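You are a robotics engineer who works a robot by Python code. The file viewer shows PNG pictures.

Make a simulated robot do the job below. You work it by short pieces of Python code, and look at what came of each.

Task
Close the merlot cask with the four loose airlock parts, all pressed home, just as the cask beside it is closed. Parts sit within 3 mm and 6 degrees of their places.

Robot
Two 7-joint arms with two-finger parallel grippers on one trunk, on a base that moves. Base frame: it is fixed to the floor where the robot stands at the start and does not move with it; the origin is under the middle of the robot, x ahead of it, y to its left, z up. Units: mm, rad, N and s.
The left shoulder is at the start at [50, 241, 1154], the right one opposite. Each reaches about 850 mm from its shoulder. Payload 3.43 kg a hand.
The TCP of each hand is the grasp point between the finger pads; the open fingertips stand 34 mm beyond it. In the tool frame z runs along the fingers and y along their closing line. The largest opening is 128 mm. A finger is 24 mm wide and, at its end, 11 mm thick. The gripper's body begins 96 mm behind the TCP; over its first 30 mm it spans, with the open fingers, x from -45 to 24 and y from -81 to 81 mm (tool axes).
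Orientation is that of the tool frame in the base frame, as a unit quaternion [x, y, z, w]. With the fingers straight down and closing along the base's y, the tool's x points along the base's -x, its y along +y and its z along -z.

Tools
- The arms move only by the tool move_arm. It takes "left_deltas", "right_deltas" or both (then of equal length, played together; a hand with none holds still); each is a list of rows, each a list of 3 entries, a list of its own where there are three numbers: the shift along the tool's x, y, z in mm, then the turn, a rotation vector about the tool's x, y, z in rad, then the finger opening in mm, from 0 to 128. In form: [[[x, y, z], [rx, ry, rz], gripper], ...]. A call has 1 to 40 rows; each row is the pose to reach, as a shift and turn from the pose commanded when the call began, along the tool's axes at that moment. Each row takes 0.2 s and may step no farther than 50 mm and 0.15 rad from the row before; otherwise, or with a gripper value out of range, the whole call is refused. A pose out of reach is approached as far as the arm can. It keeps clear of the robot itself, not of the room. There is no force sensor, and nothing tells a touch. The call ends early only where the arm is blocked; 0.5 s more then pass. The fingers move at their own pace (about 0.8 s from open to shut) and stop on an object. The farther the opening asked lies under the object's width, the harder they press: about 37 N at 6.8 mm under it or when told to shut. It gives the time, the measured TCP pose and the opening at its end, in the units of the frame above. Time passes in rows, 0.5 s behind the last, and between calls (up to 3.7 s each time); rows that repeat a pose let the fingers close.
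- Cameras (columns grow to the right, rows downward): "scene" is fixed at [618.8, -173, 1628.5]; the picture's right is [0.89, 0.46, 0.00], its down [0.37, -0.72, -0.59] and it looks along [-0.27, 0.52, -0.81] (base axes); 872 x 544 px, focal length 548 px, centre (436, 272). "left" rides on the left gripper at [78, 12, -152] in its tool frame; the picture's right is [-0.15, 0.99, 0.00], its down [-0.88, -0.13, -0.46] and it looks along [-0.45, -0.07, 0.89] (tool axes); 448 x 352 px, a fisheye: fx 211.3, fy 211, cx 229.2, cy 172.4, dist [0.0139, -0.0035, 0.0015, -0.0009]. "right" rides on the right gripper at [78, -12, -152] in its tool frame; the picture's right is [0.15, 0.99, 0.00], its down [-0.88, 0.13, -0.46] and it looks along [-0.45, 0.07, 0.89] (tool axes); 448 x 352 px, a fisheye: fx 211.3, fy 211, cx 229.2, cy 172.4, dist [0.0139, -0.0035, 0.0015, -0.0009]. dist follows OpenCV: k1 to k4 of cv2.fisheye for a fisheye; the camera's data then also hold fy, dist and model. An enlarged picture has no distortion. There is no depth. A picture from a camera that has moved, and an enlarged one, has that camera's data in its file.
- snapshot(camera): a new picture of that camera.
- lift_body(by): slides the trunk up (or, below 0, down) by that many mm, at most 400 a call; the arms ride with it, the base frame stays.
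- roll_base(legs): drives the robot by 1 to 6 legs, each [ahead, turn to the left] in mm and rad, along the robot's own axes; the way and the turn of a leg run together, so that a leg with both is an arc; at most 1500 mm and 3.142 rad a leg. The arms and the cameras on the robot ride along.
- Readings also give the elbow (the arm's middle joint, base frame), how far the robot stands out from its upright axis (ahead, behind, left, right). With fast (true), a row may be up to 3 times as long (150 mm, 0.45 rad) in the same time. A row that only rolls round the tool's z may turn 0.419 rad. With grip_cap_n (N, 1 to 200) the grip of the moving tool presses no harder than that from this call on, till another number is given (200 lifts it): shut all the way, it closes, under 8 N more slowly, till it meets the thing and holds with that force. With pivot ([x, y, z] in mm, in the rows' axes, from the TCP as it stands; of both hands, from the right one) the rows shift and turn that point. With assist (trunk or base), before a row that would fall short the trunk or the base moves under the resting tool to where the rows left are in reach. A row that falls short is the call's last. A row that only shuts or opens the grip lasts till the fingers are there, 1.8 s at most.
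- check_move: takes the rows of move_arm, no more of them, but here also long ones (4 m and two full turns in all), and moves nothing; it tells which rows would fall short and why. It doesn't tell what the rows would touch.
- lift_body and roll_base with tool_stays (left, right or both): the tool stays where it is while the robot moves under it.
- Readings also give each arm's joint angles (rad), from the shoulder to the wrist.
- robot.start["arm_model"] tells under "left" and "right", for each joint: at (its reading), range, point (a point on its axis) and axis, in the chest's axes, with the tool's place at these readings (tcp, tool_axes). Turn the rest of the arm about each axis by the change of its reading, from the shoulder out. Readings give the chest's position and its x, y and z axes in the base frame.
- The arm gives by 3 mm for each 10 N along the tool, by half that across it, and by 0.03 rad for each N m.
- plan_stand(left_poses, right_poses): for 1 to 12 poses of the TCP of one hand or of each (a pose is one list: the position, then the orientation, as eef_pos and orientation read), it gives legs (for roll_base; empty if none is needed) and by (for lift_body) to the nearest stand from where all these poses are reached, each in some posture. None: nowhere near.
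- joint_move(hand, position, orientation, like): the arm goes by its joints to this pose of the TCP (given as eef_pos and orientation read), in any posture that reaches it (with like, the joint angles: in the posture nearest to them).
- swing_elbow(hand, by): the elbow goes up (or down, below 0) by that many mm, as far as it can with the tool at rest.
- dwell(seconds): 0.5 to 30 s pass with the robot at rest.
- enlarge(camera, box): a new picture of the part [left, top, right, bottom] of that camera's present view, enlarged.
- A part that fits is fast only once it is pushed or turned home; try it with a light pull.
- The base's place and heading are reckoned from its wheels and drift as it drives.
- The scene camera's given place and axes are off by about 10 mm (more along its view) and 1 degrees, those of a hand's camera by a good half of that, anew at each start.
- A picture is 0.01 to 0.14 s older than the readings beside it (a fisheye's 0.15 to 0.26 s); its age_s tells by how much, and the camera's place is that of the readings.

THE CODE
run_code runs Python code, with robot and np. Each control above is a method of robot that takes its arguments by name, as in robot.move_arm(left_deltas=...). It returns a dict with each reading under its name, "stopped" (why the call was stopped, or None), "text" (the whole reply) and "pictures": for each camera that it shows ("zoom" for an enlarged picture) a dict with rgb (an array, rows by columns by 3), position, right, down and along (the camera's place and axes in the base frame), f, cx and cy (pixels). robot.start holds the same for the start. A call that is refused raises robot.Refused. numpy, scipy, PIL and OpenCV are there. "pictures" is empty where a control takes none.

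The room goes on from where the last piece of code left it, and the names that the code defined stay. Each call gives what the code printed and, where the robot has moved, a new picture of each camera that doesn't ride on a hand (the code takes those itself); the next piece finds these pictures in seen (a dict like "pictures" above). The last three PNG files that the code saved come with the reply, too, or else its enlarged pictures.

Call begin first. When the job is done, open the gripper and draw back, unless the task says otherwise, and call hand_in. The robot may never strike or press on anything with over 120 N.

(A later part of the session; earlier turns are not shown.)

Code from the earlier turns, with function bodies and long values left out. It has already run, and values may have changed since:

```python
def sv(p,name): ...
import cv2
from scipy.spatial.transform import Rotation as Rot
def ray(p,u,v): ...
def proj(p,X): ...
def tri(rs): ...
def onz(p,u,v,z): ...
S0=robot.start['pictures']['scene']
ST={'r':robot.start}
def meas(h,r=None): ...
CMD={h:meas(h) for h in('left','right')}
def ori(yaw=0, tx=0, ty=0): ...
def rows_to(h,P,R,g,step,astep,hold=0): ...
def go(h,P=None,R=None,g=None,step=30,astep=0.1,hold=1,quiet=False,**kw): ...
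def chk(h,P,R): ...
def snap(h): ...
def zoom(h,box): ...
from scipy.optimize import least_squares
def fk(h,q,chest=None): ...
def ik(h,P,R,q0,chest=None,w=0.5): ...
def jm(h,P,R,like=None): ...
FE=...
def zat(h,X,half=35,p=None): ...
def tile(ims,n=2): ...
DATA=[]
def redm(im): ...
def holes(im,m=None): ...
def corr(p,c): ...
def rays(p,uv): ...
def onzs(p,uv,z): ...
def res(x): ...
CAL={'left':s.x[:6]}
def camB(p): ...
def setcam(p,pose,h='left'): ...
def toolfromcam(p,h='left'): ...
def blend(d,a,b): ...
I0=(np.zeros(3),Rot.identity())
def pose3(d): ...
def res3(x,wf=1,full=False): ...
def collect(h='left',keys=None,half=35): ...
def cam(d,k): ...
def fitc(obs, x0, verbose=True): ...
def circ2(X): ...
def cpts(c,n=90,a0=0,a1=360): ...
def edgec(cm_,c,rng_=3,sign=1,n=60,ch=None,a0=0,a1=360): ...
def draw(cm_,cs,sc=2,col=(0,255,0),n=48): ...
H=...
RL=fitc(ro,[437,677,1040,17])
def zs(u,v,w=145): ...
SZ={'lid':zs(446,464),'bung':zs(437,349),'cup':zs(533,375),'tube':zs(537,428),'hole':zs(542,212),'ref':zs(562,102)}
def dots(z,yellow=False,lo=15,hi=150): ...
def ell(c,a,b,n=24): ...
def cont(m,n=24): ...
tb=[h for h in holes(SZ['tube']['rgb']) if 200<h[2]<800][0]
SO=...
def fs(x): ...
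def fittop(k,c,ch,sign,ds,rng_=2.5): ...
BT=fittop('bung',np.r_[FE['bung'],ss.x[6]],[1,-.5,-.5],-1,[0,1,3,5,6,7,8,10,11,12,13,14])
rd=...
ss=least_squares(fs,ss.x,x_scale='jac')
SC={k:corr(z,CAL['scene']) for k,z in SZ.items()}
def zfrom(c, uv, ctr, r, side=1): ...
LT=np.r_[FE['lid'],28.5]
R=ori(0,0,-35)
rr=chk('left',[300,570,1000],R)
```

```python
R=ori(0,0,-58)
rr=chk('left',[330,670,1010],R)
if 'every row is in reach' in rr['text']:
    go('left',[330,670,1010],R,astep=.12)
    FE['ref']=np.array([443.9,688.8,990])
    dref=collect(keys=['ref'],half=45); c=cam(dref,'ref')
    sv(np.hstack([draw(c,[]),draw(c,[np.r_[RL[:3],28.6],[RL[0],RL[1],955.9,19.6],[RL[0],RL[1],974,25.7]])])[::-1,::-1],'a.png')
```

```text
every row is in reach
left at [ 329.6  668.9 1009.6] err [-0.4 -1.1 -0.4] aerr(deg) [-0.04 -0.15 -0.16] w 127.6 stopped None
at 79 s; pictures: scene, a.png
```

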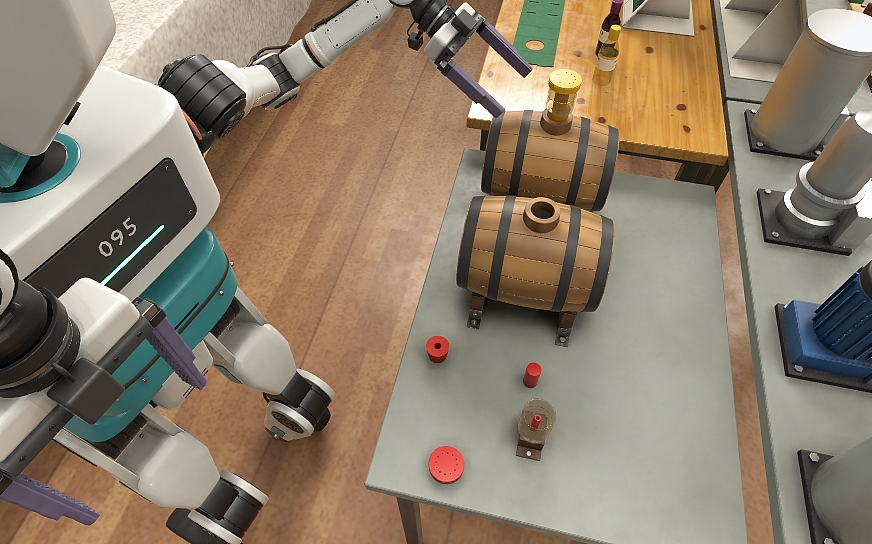

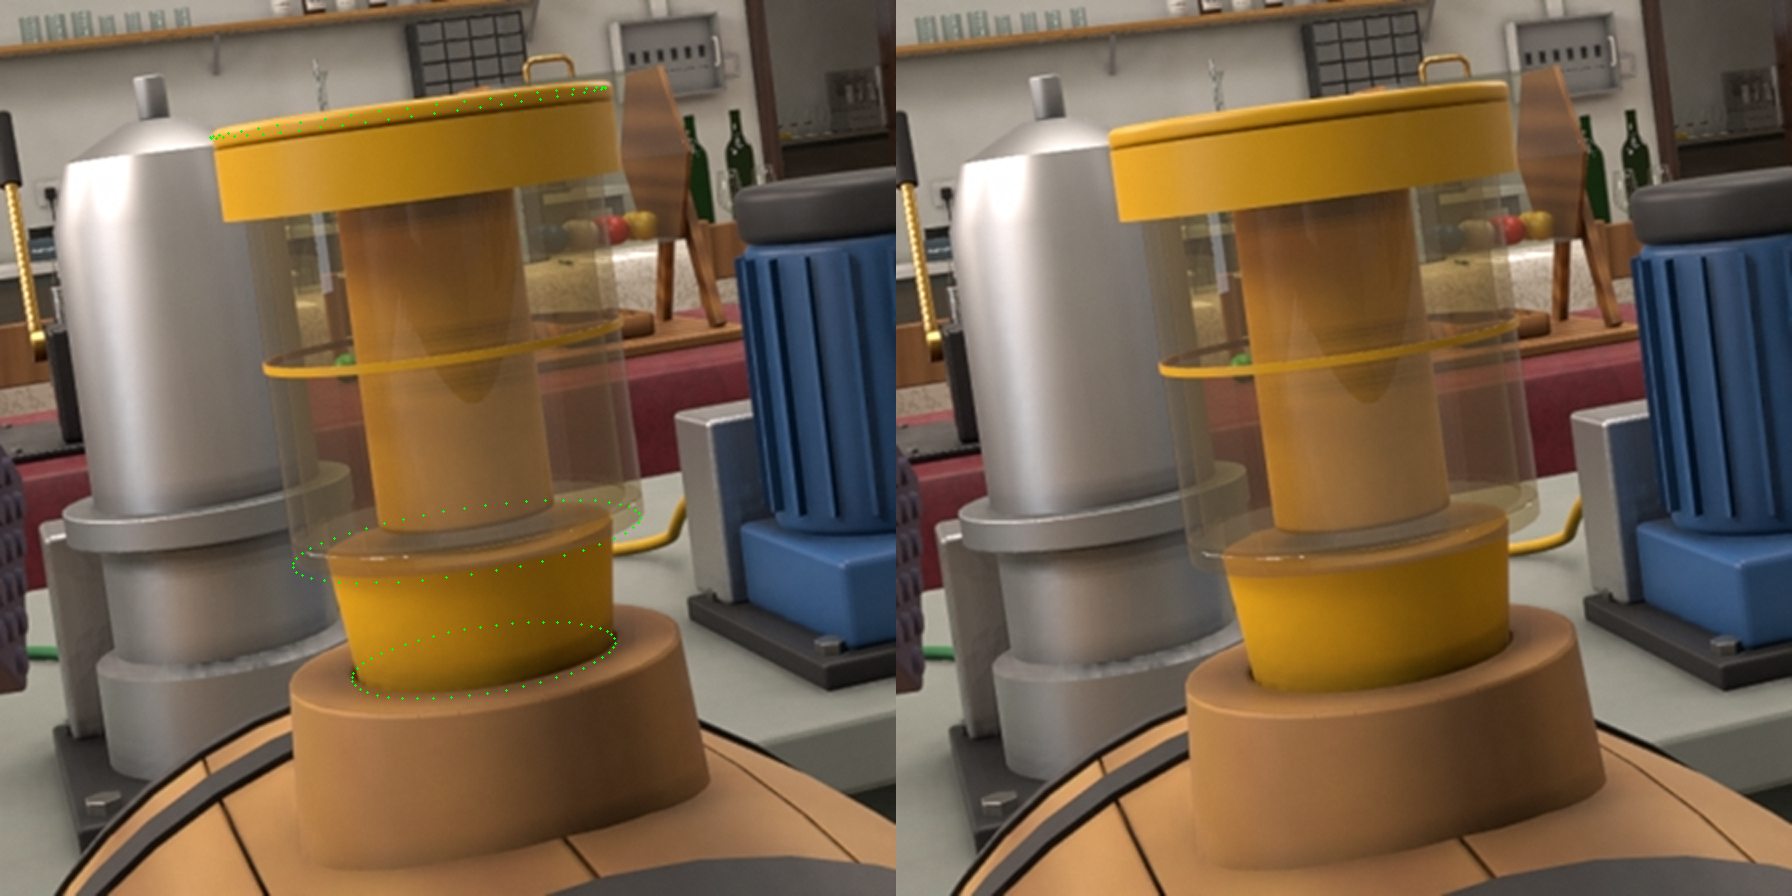

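```python
go('left',[290,620,1060],ori(0,0,-25),astep=.12)
go('left',[350,400,1080],ori(0))
go('left',[413,220,1050],ori(90),astep=.14,g=70)
chk('left',[413.1,240.3,776],ori(90))
r=go('left',[413.1,240.3,830],ori(90),g=70); print(r['left_joint angles'],r['left_elbow'])
FE['bung']=BT[:3]
d=collect(keys=['bung']); c=cam(d,'bung')
print(circ2(onzs(c,edgec(c,BT,2.5,-1,ch=[1,-.5,-.5]),BT[2])))
sv(draw(c,[BT]),'a.png')
```

```text
left at [ 289.9  620.  1060.5] err [-0.1  0.   0.5] aerr(deg) [0.26 0.04 0.41] w 127.6 stopped None
left at [ 349.4  400.1 1079.6] err [-0.6  0.1 -0.4] aerr(deg) [ 0.   -0.11  0.34] w 127.6 stopped None
left at [ 412.6  220.  1050.4] err [-0.4  0.   0.4] aerr(deg) [-0.16  0.   -0.08] w 69.6 stopped None
every row is in reach
left at [413.4 241.2 830.2] err [0.3 0.9 0.2] aerr(deg) [-0.08 -0.08 -0.08] w 69.6 stopped None
[1.642, 0.92, -1.967, 1.955, 1.48, -1.237, 2.611] [254.1, 477.2, 1165.6]
[411.91 239.51  20.94]
at 89 s; pictures: scene, a.png
```

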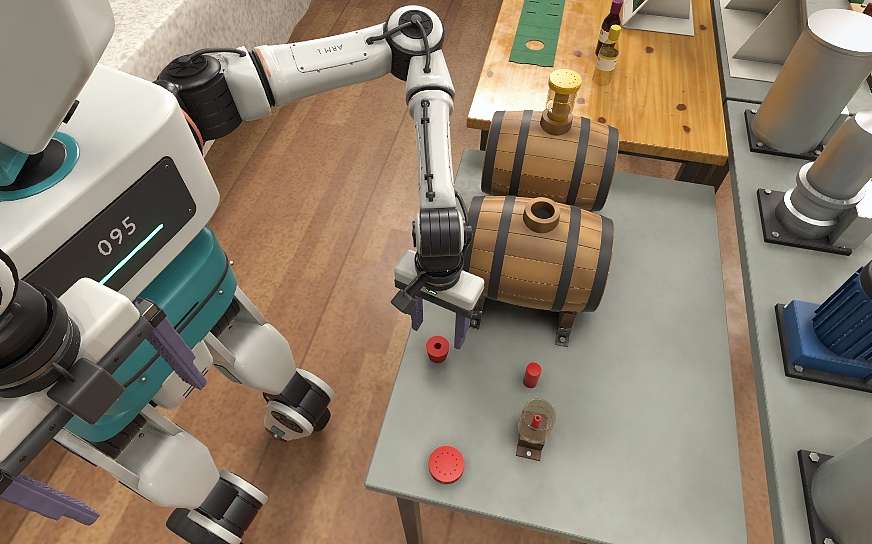

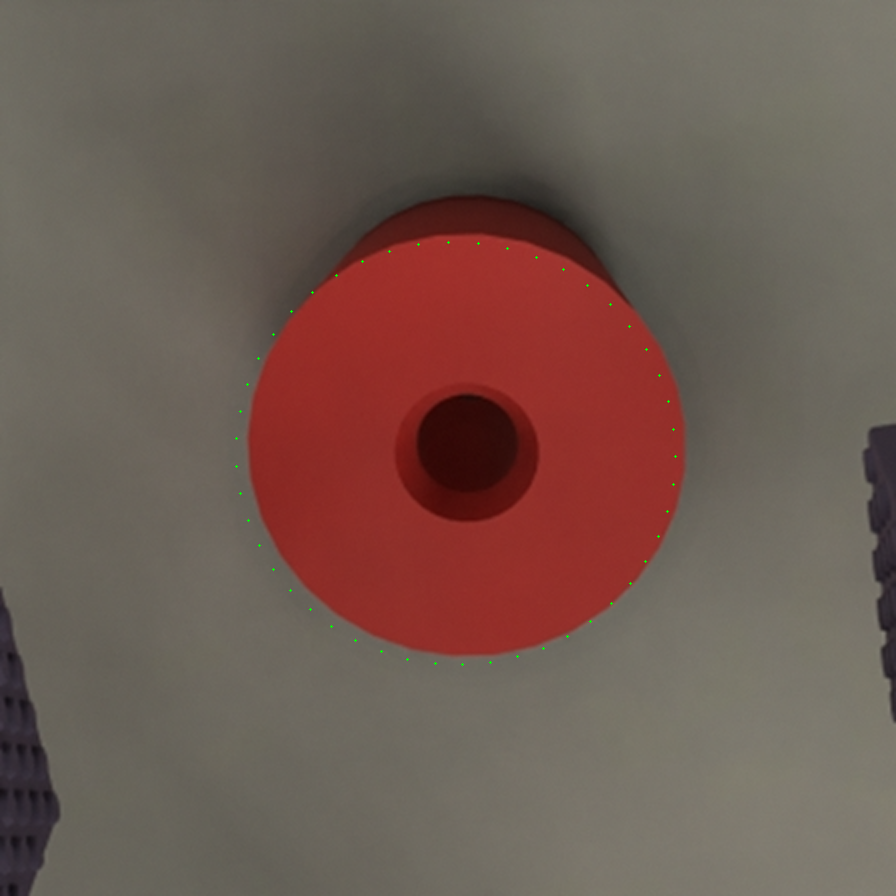

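```python
def tcam(Xt,half=35,h='left'):
    p=snap(h); pc=corr(setcam(p,I0,h),CAL[h]); z=zat(h,np.array(Xt,float),half,pc); return corr(setcam(z,I0,h),CAL[h])
def tfit(c,c0,ch,sign,rng_=3,fixr=True,a0=0,a1=360):
    # circle in tool frame with known radius -> x,y,z
    c0=np.array(c0,float)
    for it in range(3):
        uv=edgec(c,c0,rng_,sign,ch=ch,a0=a0,a1=a1)
        f=lambda x:np.hypot(*(onzs(c,uv,x[2])[:,:2]-x[:2]).T)-c0[3]
        s=least_squares(f,c0[:3],loss='cauchy',f_scale=.2); c0[:3]=s.x; rng_=max(1.5,rng_/2)
    print('tool-frame circle',c0,'mad',np.median(np.abs(f(s.x))).round(2)); return c0
go('left',[412.5,240,777],ori(90),g=56,step=12)
c=tcam([0,0,22]); t=tfit(c,[0,0,22,21.05],[1,-.5,-.5],-1); sv(draw(c,[t]),'a.png')
```

```text
left at [412.2 239.5 775.9] err [-0.3 -0.5 -1.1] aerr(deg) [-0.16  0.   -0.16] w 56.7 stopped None
tool-frame circle [ 3.52  0.32 17.23 21.05] mad 0.85
at 90 s; pictures: scene, a.png
```

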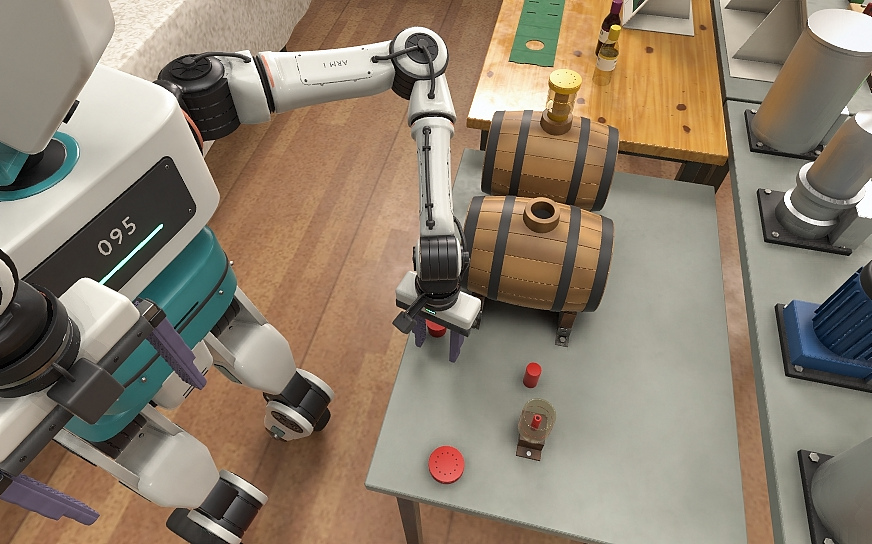

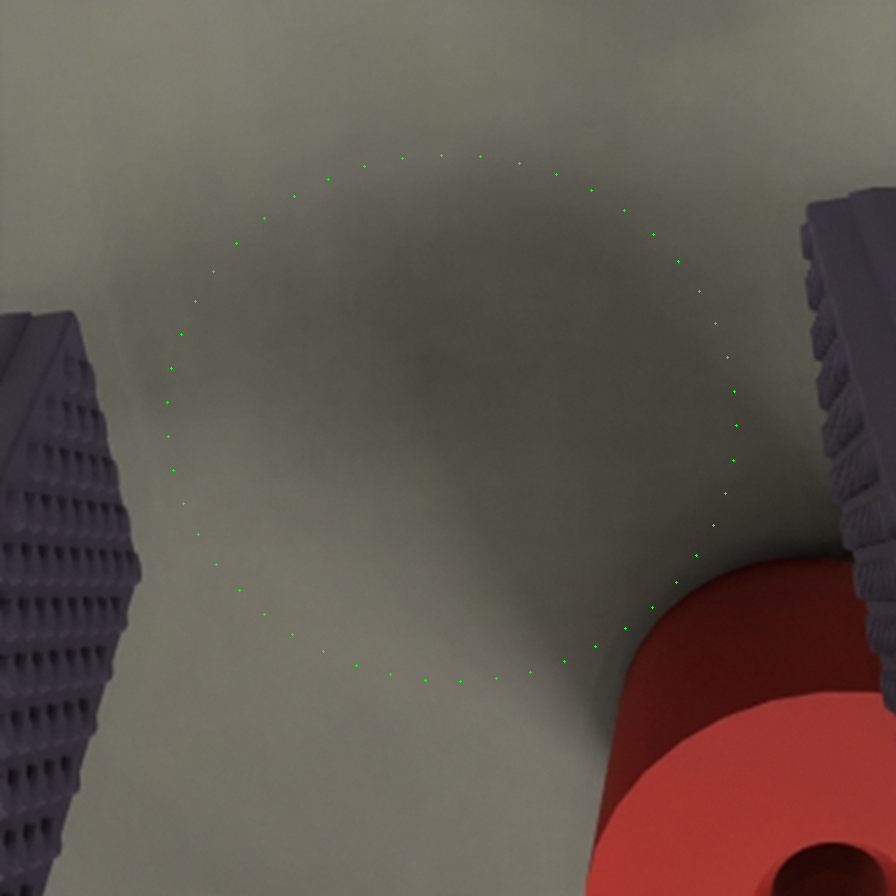

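```python
print(ST['r']['text'])
p=snap('left'); sv(cv2.resize(p['rgb'],None,fx=2,fy=2,interpolation=cv2.INTER_CUBIC),'a.png')
sv(zs(437,335),'b.png')
c=tcam([-20,15,22],55); sv(draw(c,[]),'c.png')
```

```text
time: 90.0
left_eef_pos: [412.2, 239.5, 775.9]
left_orientation: [-0.706, 0.708, -0.001, -0.001]
left_gripper_width: 56.7
left_joint angles: [1.52, 0.874, -1.995, 1.885, 1.384, -1.141, 2.625]
left_elbow: [261.3, 468.3, 1137.2]
right_eef_pos: [300.2, -150.2, 1150.3]
right_orientation: [0.0, 1.0, 0.0, 0.0]
right_gripper_width: 127.9
right_joint angles: [2.161, 0.73, -1.401, 2.056, -0.899, 1.827, -1.688]
right_elbow: [250.8, -431.7, 1295.6]
left joints allow a turn about the tool's z of: [5.585, -0.349]
trunk travel left (down, up): [-330.0, 71.0]
robot x, y, heading: [-0.5, 0.9, -0.004]
stands out: [477.0, 280.0, 538.0, 496.0]
chest position: [0.7, -1.0, 1159.7]
chest axes: [[1.0, 0.0, 0.0], [0.0, 1.0, 0.0], [0.0, 0.0, 1.0]]
at 90 s; pictures: a.png, b.png, c.png
```

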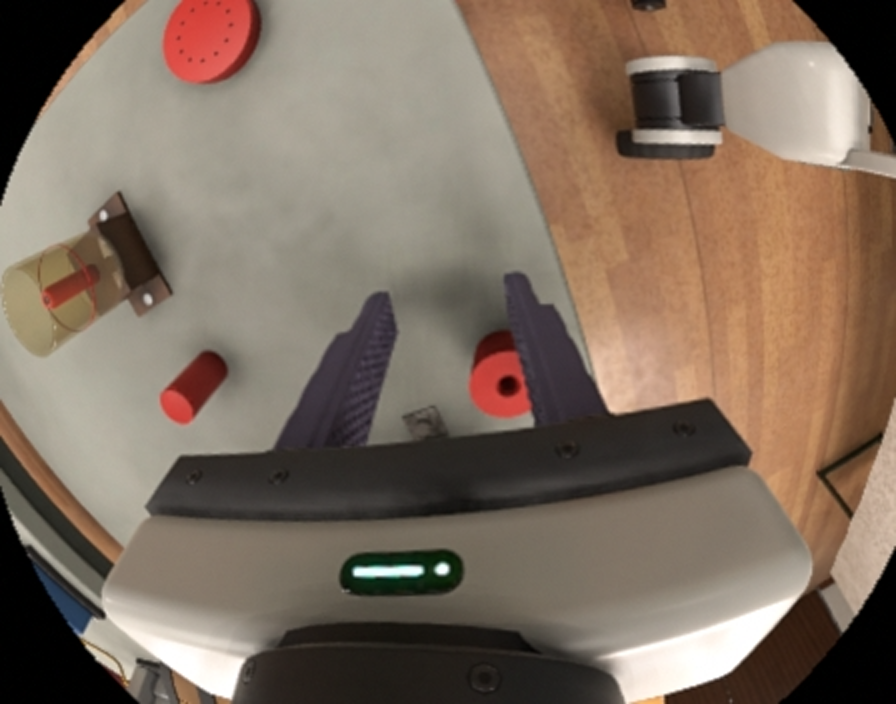

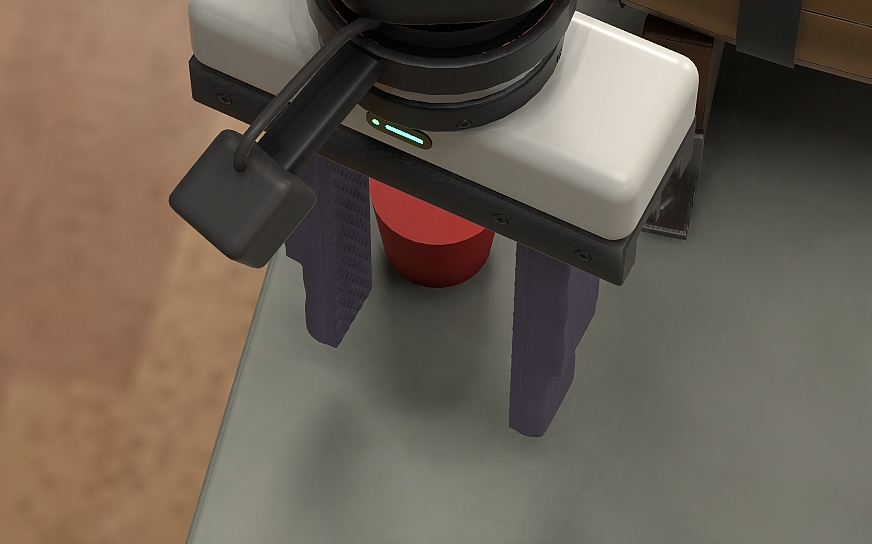

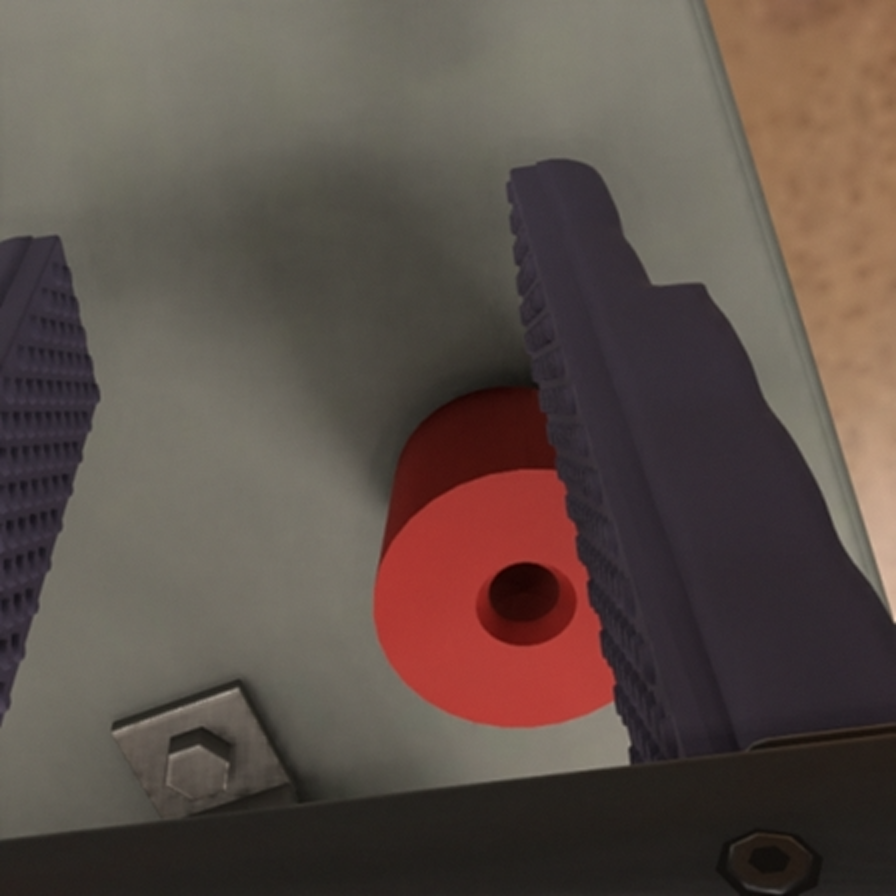

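```python
X=onzs(c,np.array([[263,301.5]]),21.5)[0]; print(X)
P,R=CMD['left']; Xb=P+R.apply(X); print(Xb)
go('left',[412.5,240,850],step=12)
FE['bung']=Xb.copy(); FE['cup']=np.array([583.7,266.8,769.5])
d=collect(keys=['bung']); c=cam(d,'bung'); B2=np.r_[Xb[:2],755,21.05]
for it in range(3): B2[:2]=circ2(onzs(c,edgec(c,B2,3,-1,ch=[1,-.5,-.5]),755))[:2]
print(B2); sv(draw(c,[B2]),'a.png')
z=corr(zs(437,330),CAL['scene']); sv(draw(z,[B2],1),'b.png')
print(ST['r']['text'])
```

```text
[-45.51  24.28  21.5 ]
[388.22 285.51 755.5 ]
left at [412.4 239.9 850.9] err [-0.1 -0.1  0.9] aerr(deg) [-0.16  0.   -0.16] w 56.7 stopped None
[388.2  286.91 755.    21.05]
time: 92.3
left_eef_pos: [412.7, 239.9, 850.7]
left_orientation: [-0.706, 0.708, -0.001, -0.002]
left_gripper_width: 56.7
left_joint angles: [1.649, 0.932, -1.923, 1.97, 1.501, -1.283, 2.609]
left_elbow: [250.3, 479.0, 1169.0]
right_eef_pos: [300.2, -150.2, 1150.3]
right_orientation: [0.0, 1.0, 0.0, 0.0]
right_gripper_width: 127.9
right_joint angles: [2.155, 0.733, -1.405, 2.063, -0.904, 1.822, -1.686]
right_elbow: [249.7, -434.3, 1297.7]
trunk travel left (down, up): [-334.0, 67.0]
robot x, y, heading: [-0.5, 0.9, -0.004]
stands out: [477.0, 280.0, 547.0, 497.0]
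chest position: [-0.1, -0.1, 1162.3]
chest axes: [[1.0, 0.0, 0.0], [0.0, 1.0, 0.0], [0.0, 0.0, 1.0]]
at 92 s; pictures: scene, a.png, b.png
```

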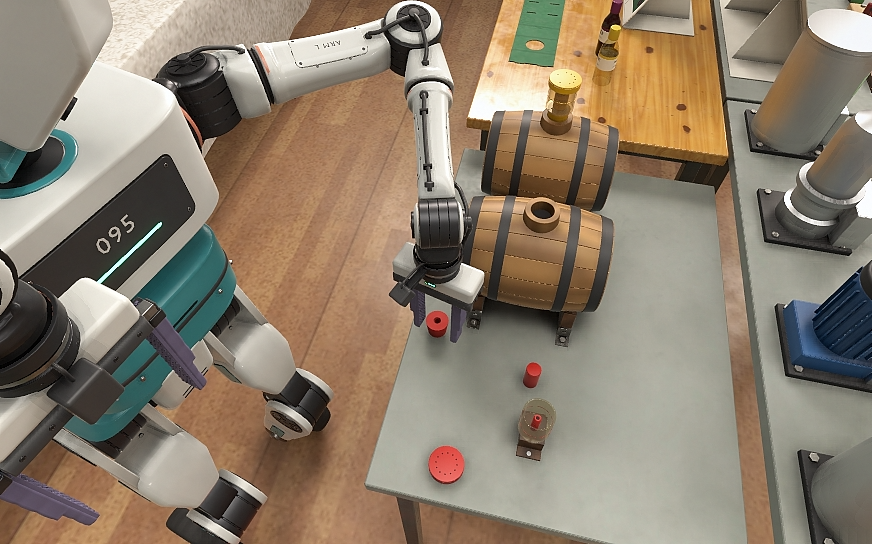

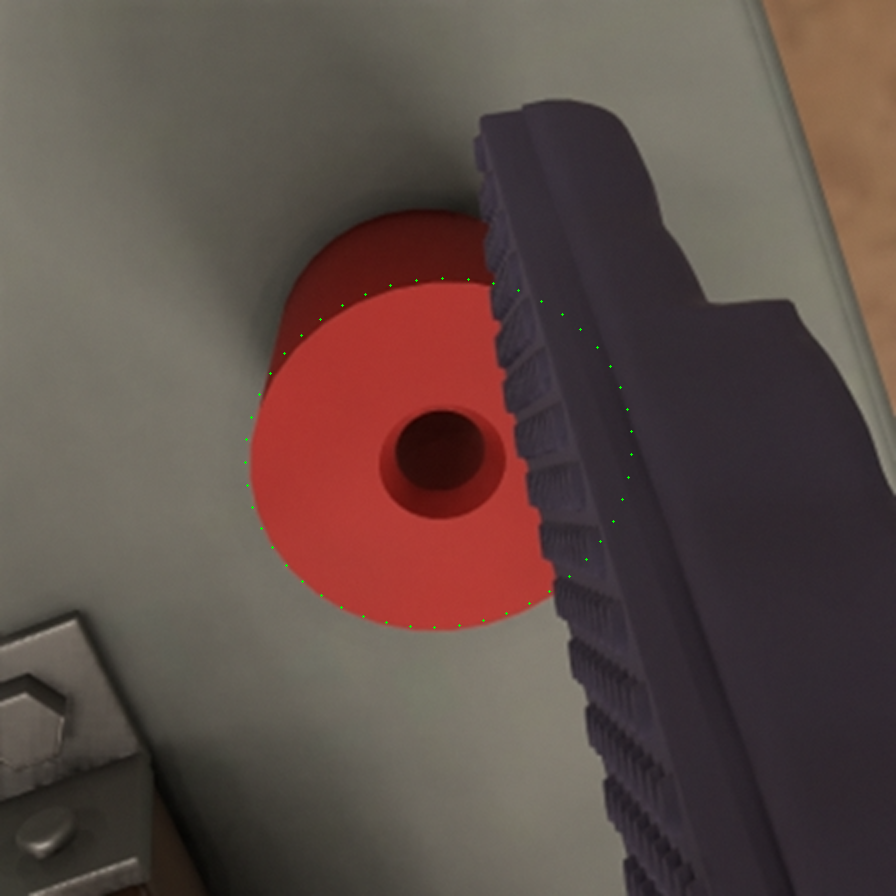

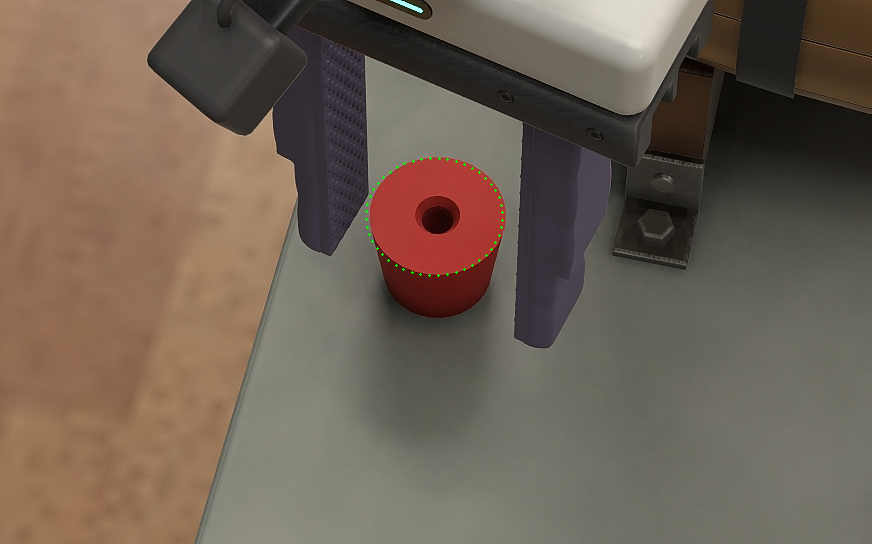

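```python
U=np.array([RL[1]-H[1],-(RL[0]-H[0]),0]);U/=np.linalg.norm(U);V=np.array([-U[1],U[0],0]);print(U,V,np.degrees(np.arctan2(U[1],U[0])))
def caskpts(zc=836,L=125,r0=104,r1=84,us=None,n=60):
    out=[]
    for u in (np.linspace(-L,L,5) if us is None else us):
        r_=r0-(r0-r1)*(u/L)**2; a=np.linspace(0,2*np.pi,n)
        out.append(np.r_[H[:2],zc]+u*U+np.outer(r_*np.cos(a),V)+np.outer(r_*np.sin(a),[0,0,1]))
    return np.vstack(out)
cz=corr(globals()['S0'],CAL['scene'])
im=draw(cz,[caskpts()],4)[700:1400,1700:2600]; sv(im,'a.png')
dd=[d for d in DATA if 'head1' in d['Z']][0]
sv(draw(cam(dd,None),[caskpts()],3)[100:800,100:900],'b.png')
```

```text
[0.97 0.23 0.  ] [-0.23  0.97  0.  ] 13.564013142379794
at 92 s; pictures: a.png, b.png
```

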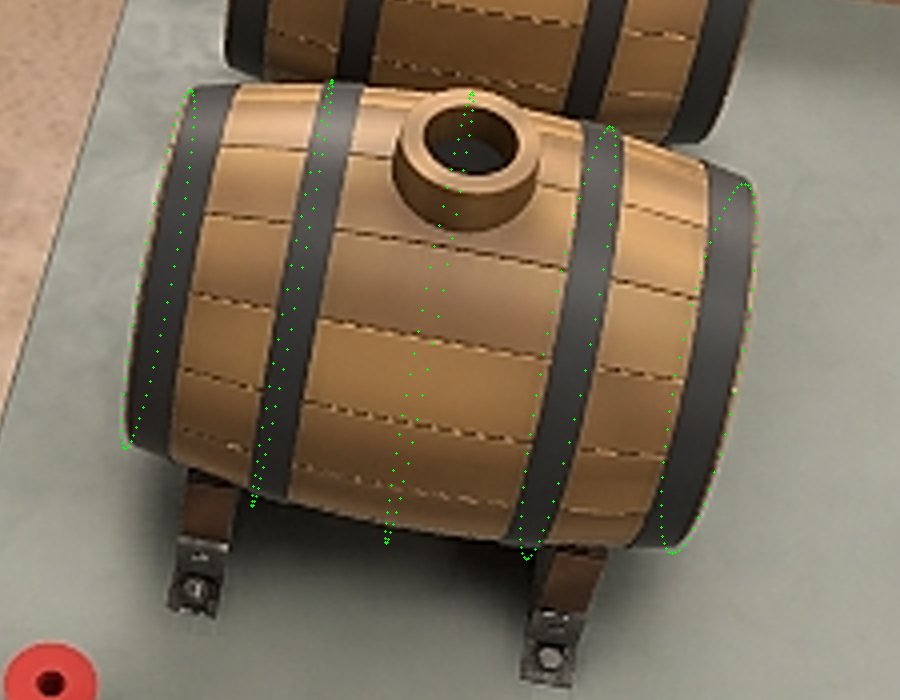

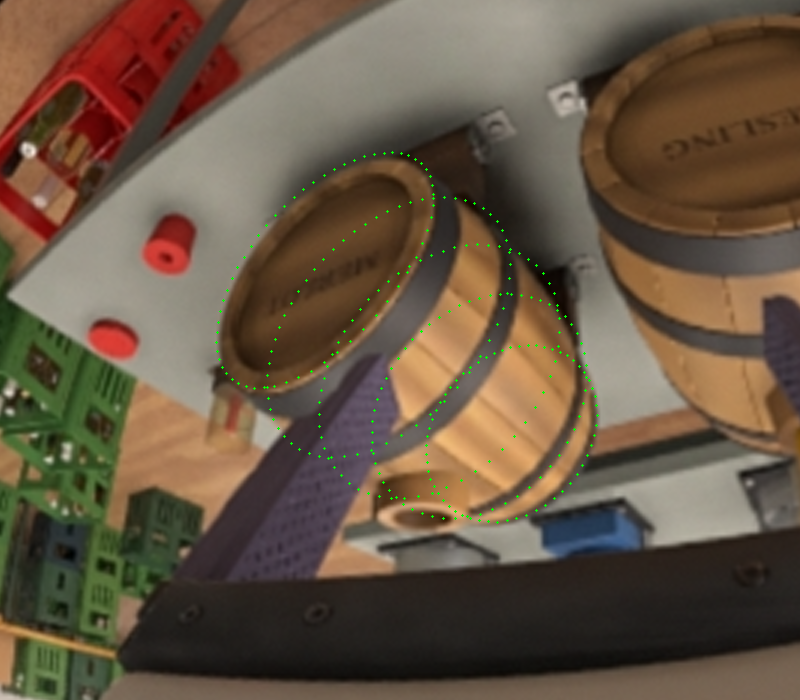

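```python
CP=caskpts(us=np.linspace(-125,125,51),n=120)
def clear(P,R,g=60):
    X=R.inv().apply(CP-P); out=[]
    for lo,hi in [([-45,-81,-126],[24,81,-96]),([-75,-45,-200],[45,45,-126]),([-45,-85,-160],[30,85,-126]),([-12,-g/2-20,-96],[12,g/2+20,34]),([50,-15,-190],[105,40,-130])]:
        out.append(np.linalg.norm(np.maximum(0,np.maximum(np.array(lo)-X,X-np.array(hi))),axis=1).min())
    return np.array(out)
for yaw in(45,55,65,75,85,95): print(yaw,clear(np.array([388.3,287.2,776]),ori(yaw)))
```

```text
45 [  1.87   0.    12.33  30.55 102.31]
55 [  6.6    0.    18.46  34.26 107.13]
65 [  9.34   0.    22.44  36.56 110.23]
75 [ 10.69   1.84  24.58  37.38 111.59]
85 [ 10.48   1.21  24.58  36.71 111.38]
95 [  3.3    0.    16.32  30.35 108.42]
at 92 s; pictures: none, as the robot has not moved
```

```python
TL=Rot.from_rotvec([0,np.radians(-12),0])
Rb=ori(80)*TL; Bp=np.array([388.4,287.2,755]); Pb=Bp-Rb.apply([0,0,22]); print(Pb,clear(Pb,Rb,76))
chk('left',Pb,Rb)
go('left',Pb+[0,0,75],Rb,g=76,step=15,hold=3)
go('left',Pb+[0,0,25],Rb,step=8)
d=collect(keys=['bung']); c=cam(d,'bung'); B2=np.r_[Bp,21.05]
for it in range(3): B2[:2]=circ2(onzs(c,edgec(c,B2,3,-1,ch=[1,-.5,-.5]),755))[:2]
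print(B2); sv(draw(c,[B2]),'a.png')
```

```text
[387.61 282.7  776.52] [ 37.43  35.15  55.58  50.96 137.01]
every row is in reach
left at [388.9 282.4 853. ] err [ 1.29 -0.3   1.48] aerr(deg) [-0.2  -0.15 -0.05] w 76.2 stopped None
left at [386.5 282.2 801.4] err [-1.11 -0.5  -0.12] aerr(deg) [-0.11 -0.08 -0.04] w 76.2 stopped None
[387.62 287.09 755.    21.05]
at 96 s; pictures: scene, a.png
```

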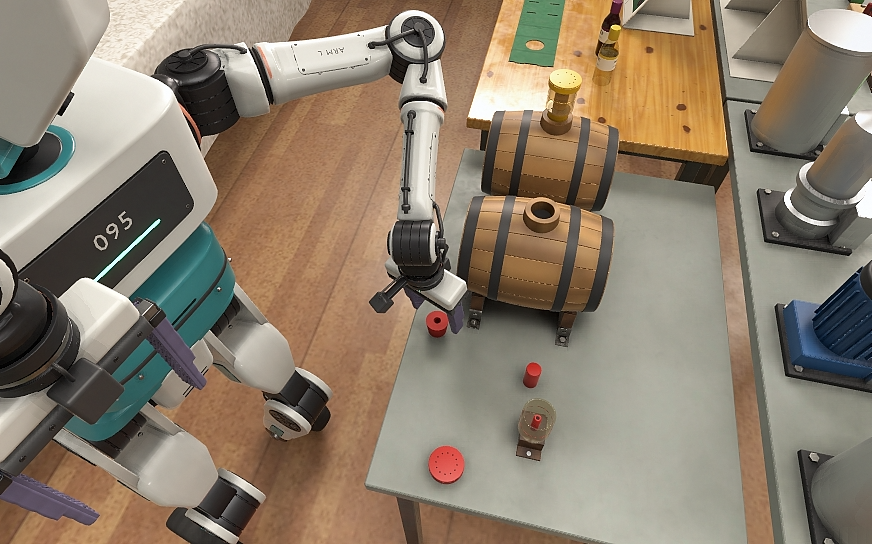

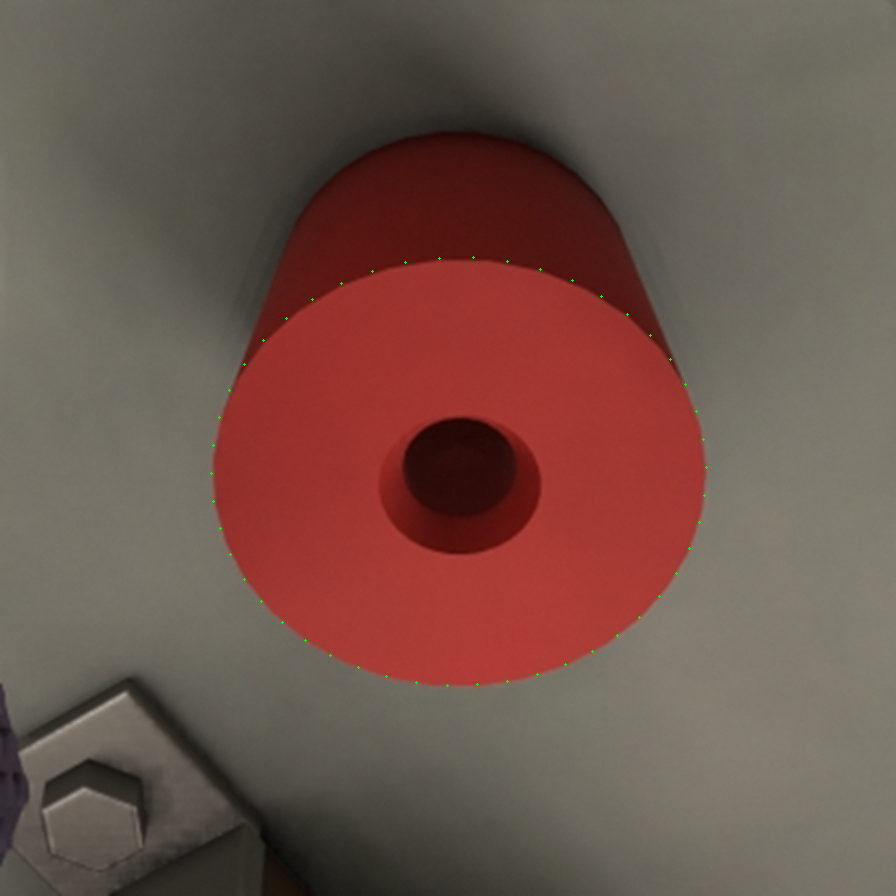

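```python
Pb=Pb+[-0.5,0,0]
go('left',Pb,Rb,step=6)
def xform(c,P,R):
    # camera expressed in frame (P,R)
    q=dict(c); q['position']=R.inv().apply(np.array(c['position'])-P)
    for k in('right','down','along'): q[k]=R.inv().apply(c[k])
    return q
c=xform(tcam([0,0,22]),np.array([0,0,22.]),TL.inv()); t=tfit(c,[0,0,0,21.05],[1,-.5,-.5],-1); sv(draw(c,[t]),'a.png')
```

```text
left at [386.6 283.2 776.7] err [-0.51  0.5   0.18] aerr(deg) [-0.11 -0.08 -0.04] w 76.2 stopped None
tool-frame circle [ 0.11 -0.08  2.68 21.05] mad 0.0
at 97 s; pictures: scene, a.png
```

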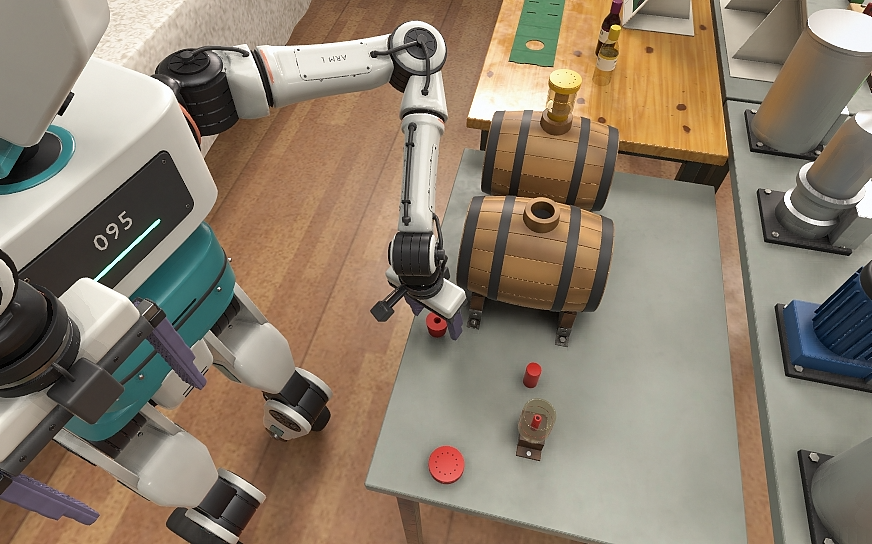

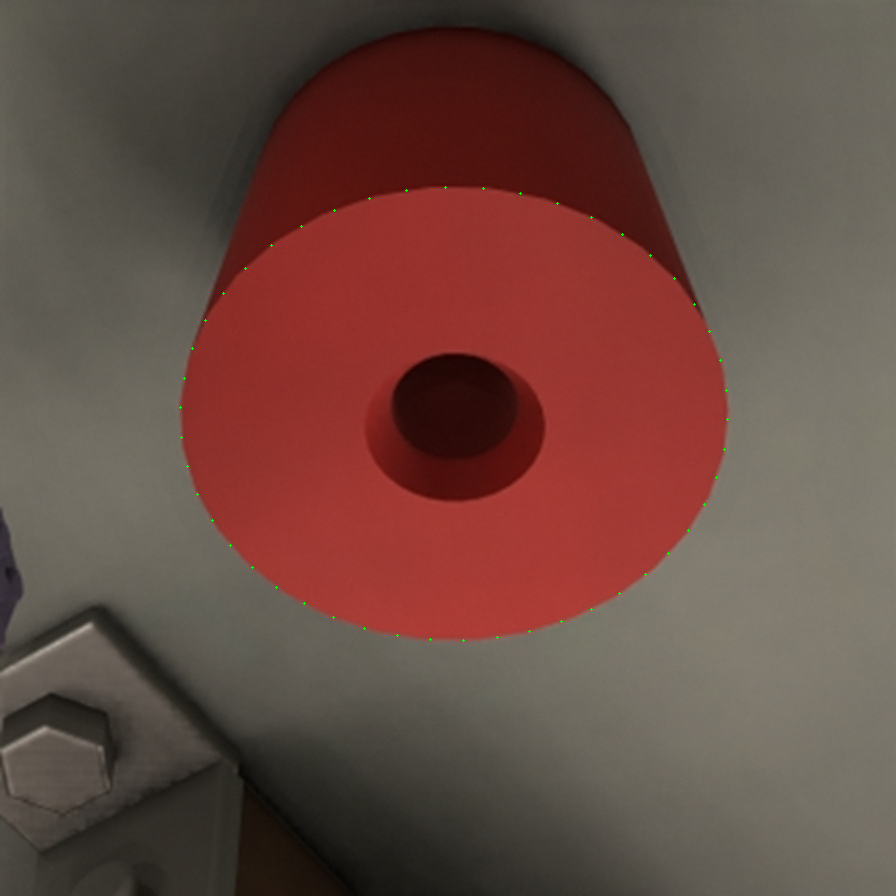

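```python
Pb=Pb+[0,0,-2.5]
go('left',Pb,Rb,step=6)
go('left',g=48,hold=2)
go('left',g=0,hold=4,grip_cap_n=30)
c=xform(tcam([0,0,22]),np.array([0,0,22.]),TL.inv()); t=tfit(c,[0,0,0,21.05],[1,-.5,-.5],-1); i1=draw(c,[t])
go('left',Pb+[0,0,40],Rb,step=8)
c=xform(tcam([0,0,22]),np.array([0,0,22.]),TL.inv()); t=tfit(c,[0,0,0,21.05],[1,-.5,-.5],-1); sv(np.hstack([i1,draw(c,[t,[t[0],t[1],t[2]+33,17.5]])]),'a.png')
```

```text
left at [387.2 282.6 773.8] err [ 0.09 -0.1  -0.22] aerr(deg) [-0.11 -0.08 -0.04] w 76.2 stopped None
left at [387.2 282.5 773.8] err [ 0.09 -0.2  -0.22] aerr(deg) [-0.11 -0.08 -0.04] w 47.5 stopped None
left at [387.2 282.5 773.8] err [ 0.09 -0.2  -0.22] aerr(deg) [-0.11 -0.08 -0.04] w 39.8 stopped None
tool-frame circle [-0.15  0.03 -1.64 21.05] mad 0.05
left at [387.3 282.7 814.1] err [0.19 0.   0.08] aerr(deg) [-0.11 -0.08 -0.04] w 39.8 stopped None
tool-frame circle [-0.1   0.01 -1.78 21.05] mad 0.06
at 102 s; pictures: scene, a.png
```

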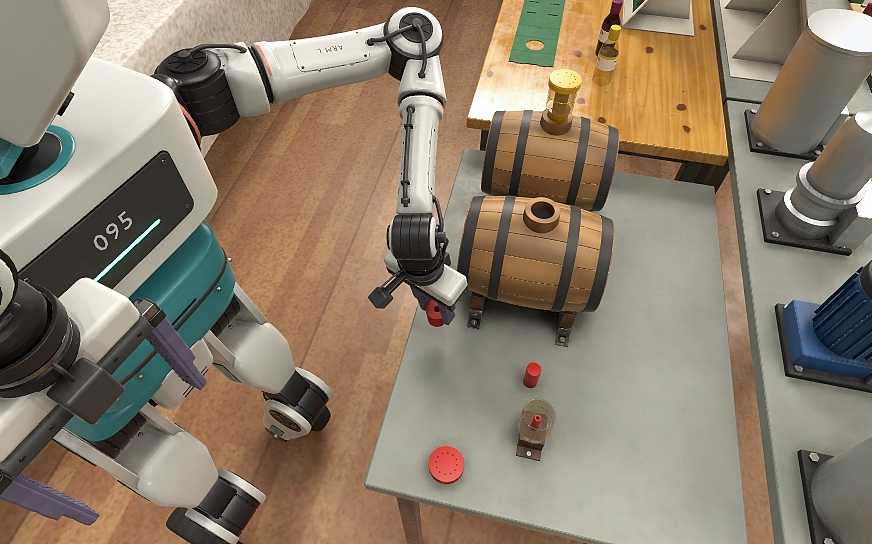

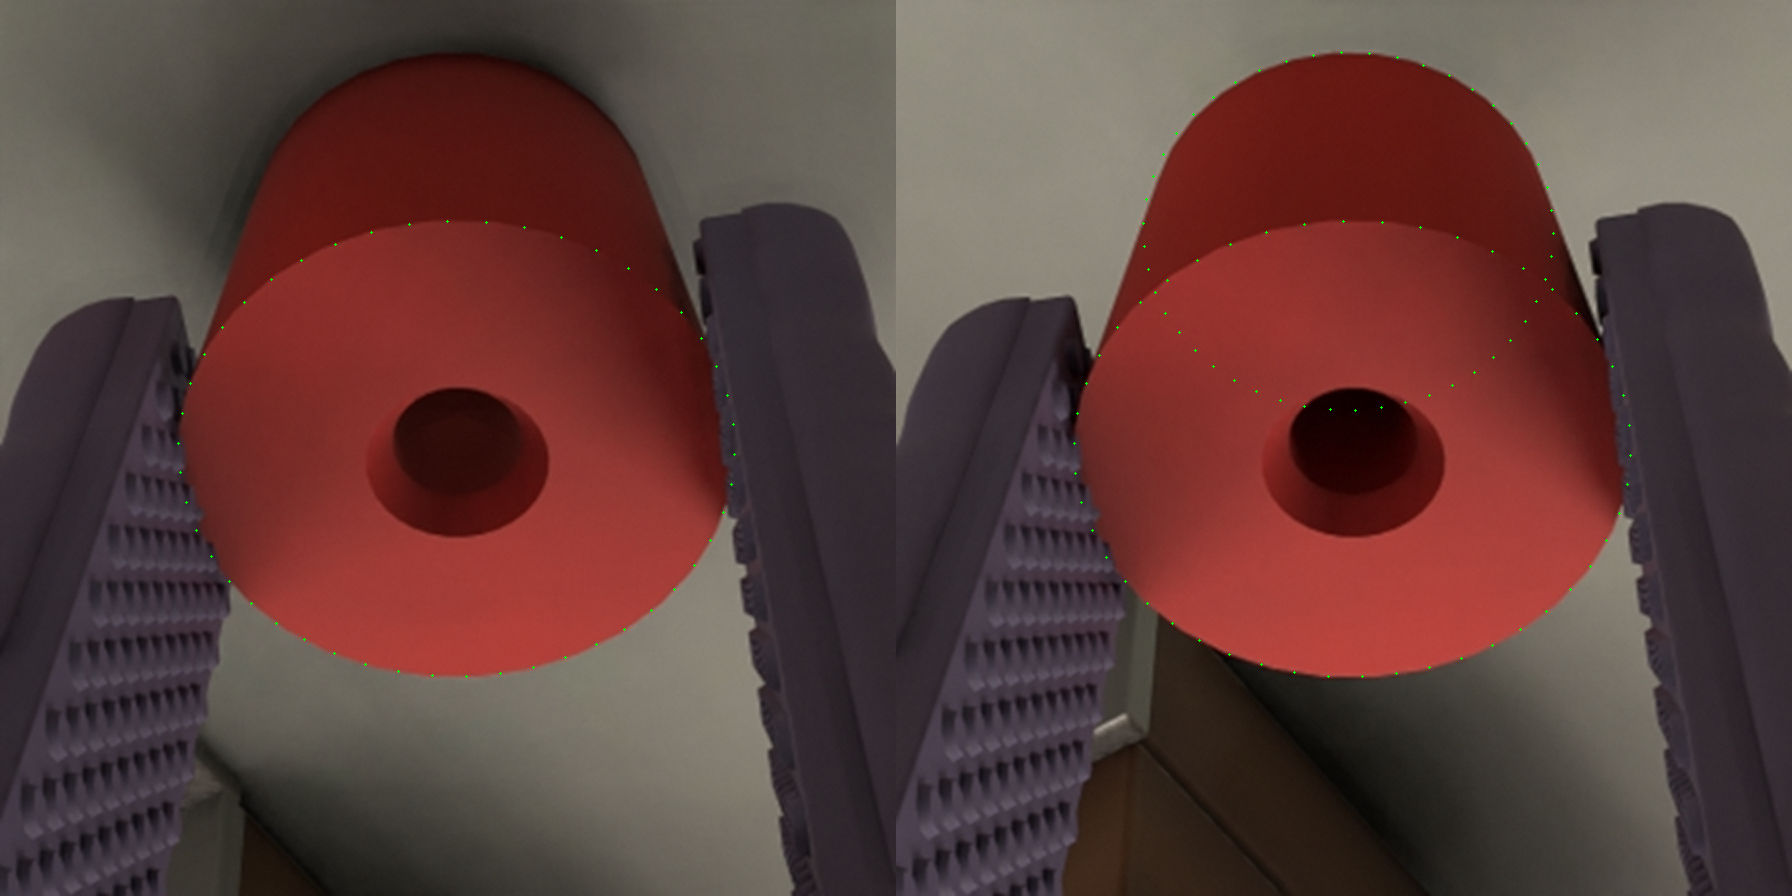

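```python
OFFB=np.array([0,0,22.])+TL.inv().apply([-0.1,0,-1.2])
def tcp_for(X,R,off): return np.array(X,float)-R.apply(off)
go('left',Pb+[0,-10,280],Rb,step=30)
R1=ori(0)*TL; go('left',[450,380,1065],R1,astep=.12)
R2=ori(-80)*TL
chk('left',tcp_for([H[0],H[1],965],R2,OFFB),R2)
go('left',tcp_for([H[0],H[1],1040],R2,OFFB),R2,astep=.12)
r=go('left',tcp_for([H[0],H[1],1009],R2,OFFB),R2,step=10); print(r['left_joint angles'])
FE['hole']=H[:3]+[0,0,15]
d=collect(keys=['hole'],half=42); c=cam(d,'hole')
def szat(X,w=145):
    u,v=proj(corr(S0,CAL['scene']),X)[0]; return corr(zs(u,v,w),CAL['scene'])
z=szat(H[:3]+[0,0,25])
cs=[H,[H[0],H[1],1009,21.05],[H[0],H[1],976,17.5]]
sv(draw(c,cs),'a.png'); sv(draw(z,cs,2)[:,400:1400],'b.png')
```

```text
left at [ 387.3  274.3 1053.6] err [ 0.19  1.6  -0.42] aerr(deg) [-0.11 -0.08 -0.04] w 39.8 stopped None
left at [ 448.7  379.5 1064.4] err [-1.3 -0.5 -0.6] aerr(deg) [-0.04 -0.17  0.34] w 39.8 stopped None
every row is in reach
left at [ 501.1  451.4 1060. ] err [-0.57  0.84 -0.32] aerr(deg) [ 0.03 -0.15  0.21] w 39.8 stopped None
left at [ 501.8  450.7 1029.1] err [ 0.13  0.14 -0.22] aerr(deg) [ 0.03 -0.15  0.21] w 39.8 stopped None
[1.822, 1.124, -1.634, 1.236, 1.82, -1.696, -1.248]
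at 112 s; pictures: scene, a.png, b.png
```

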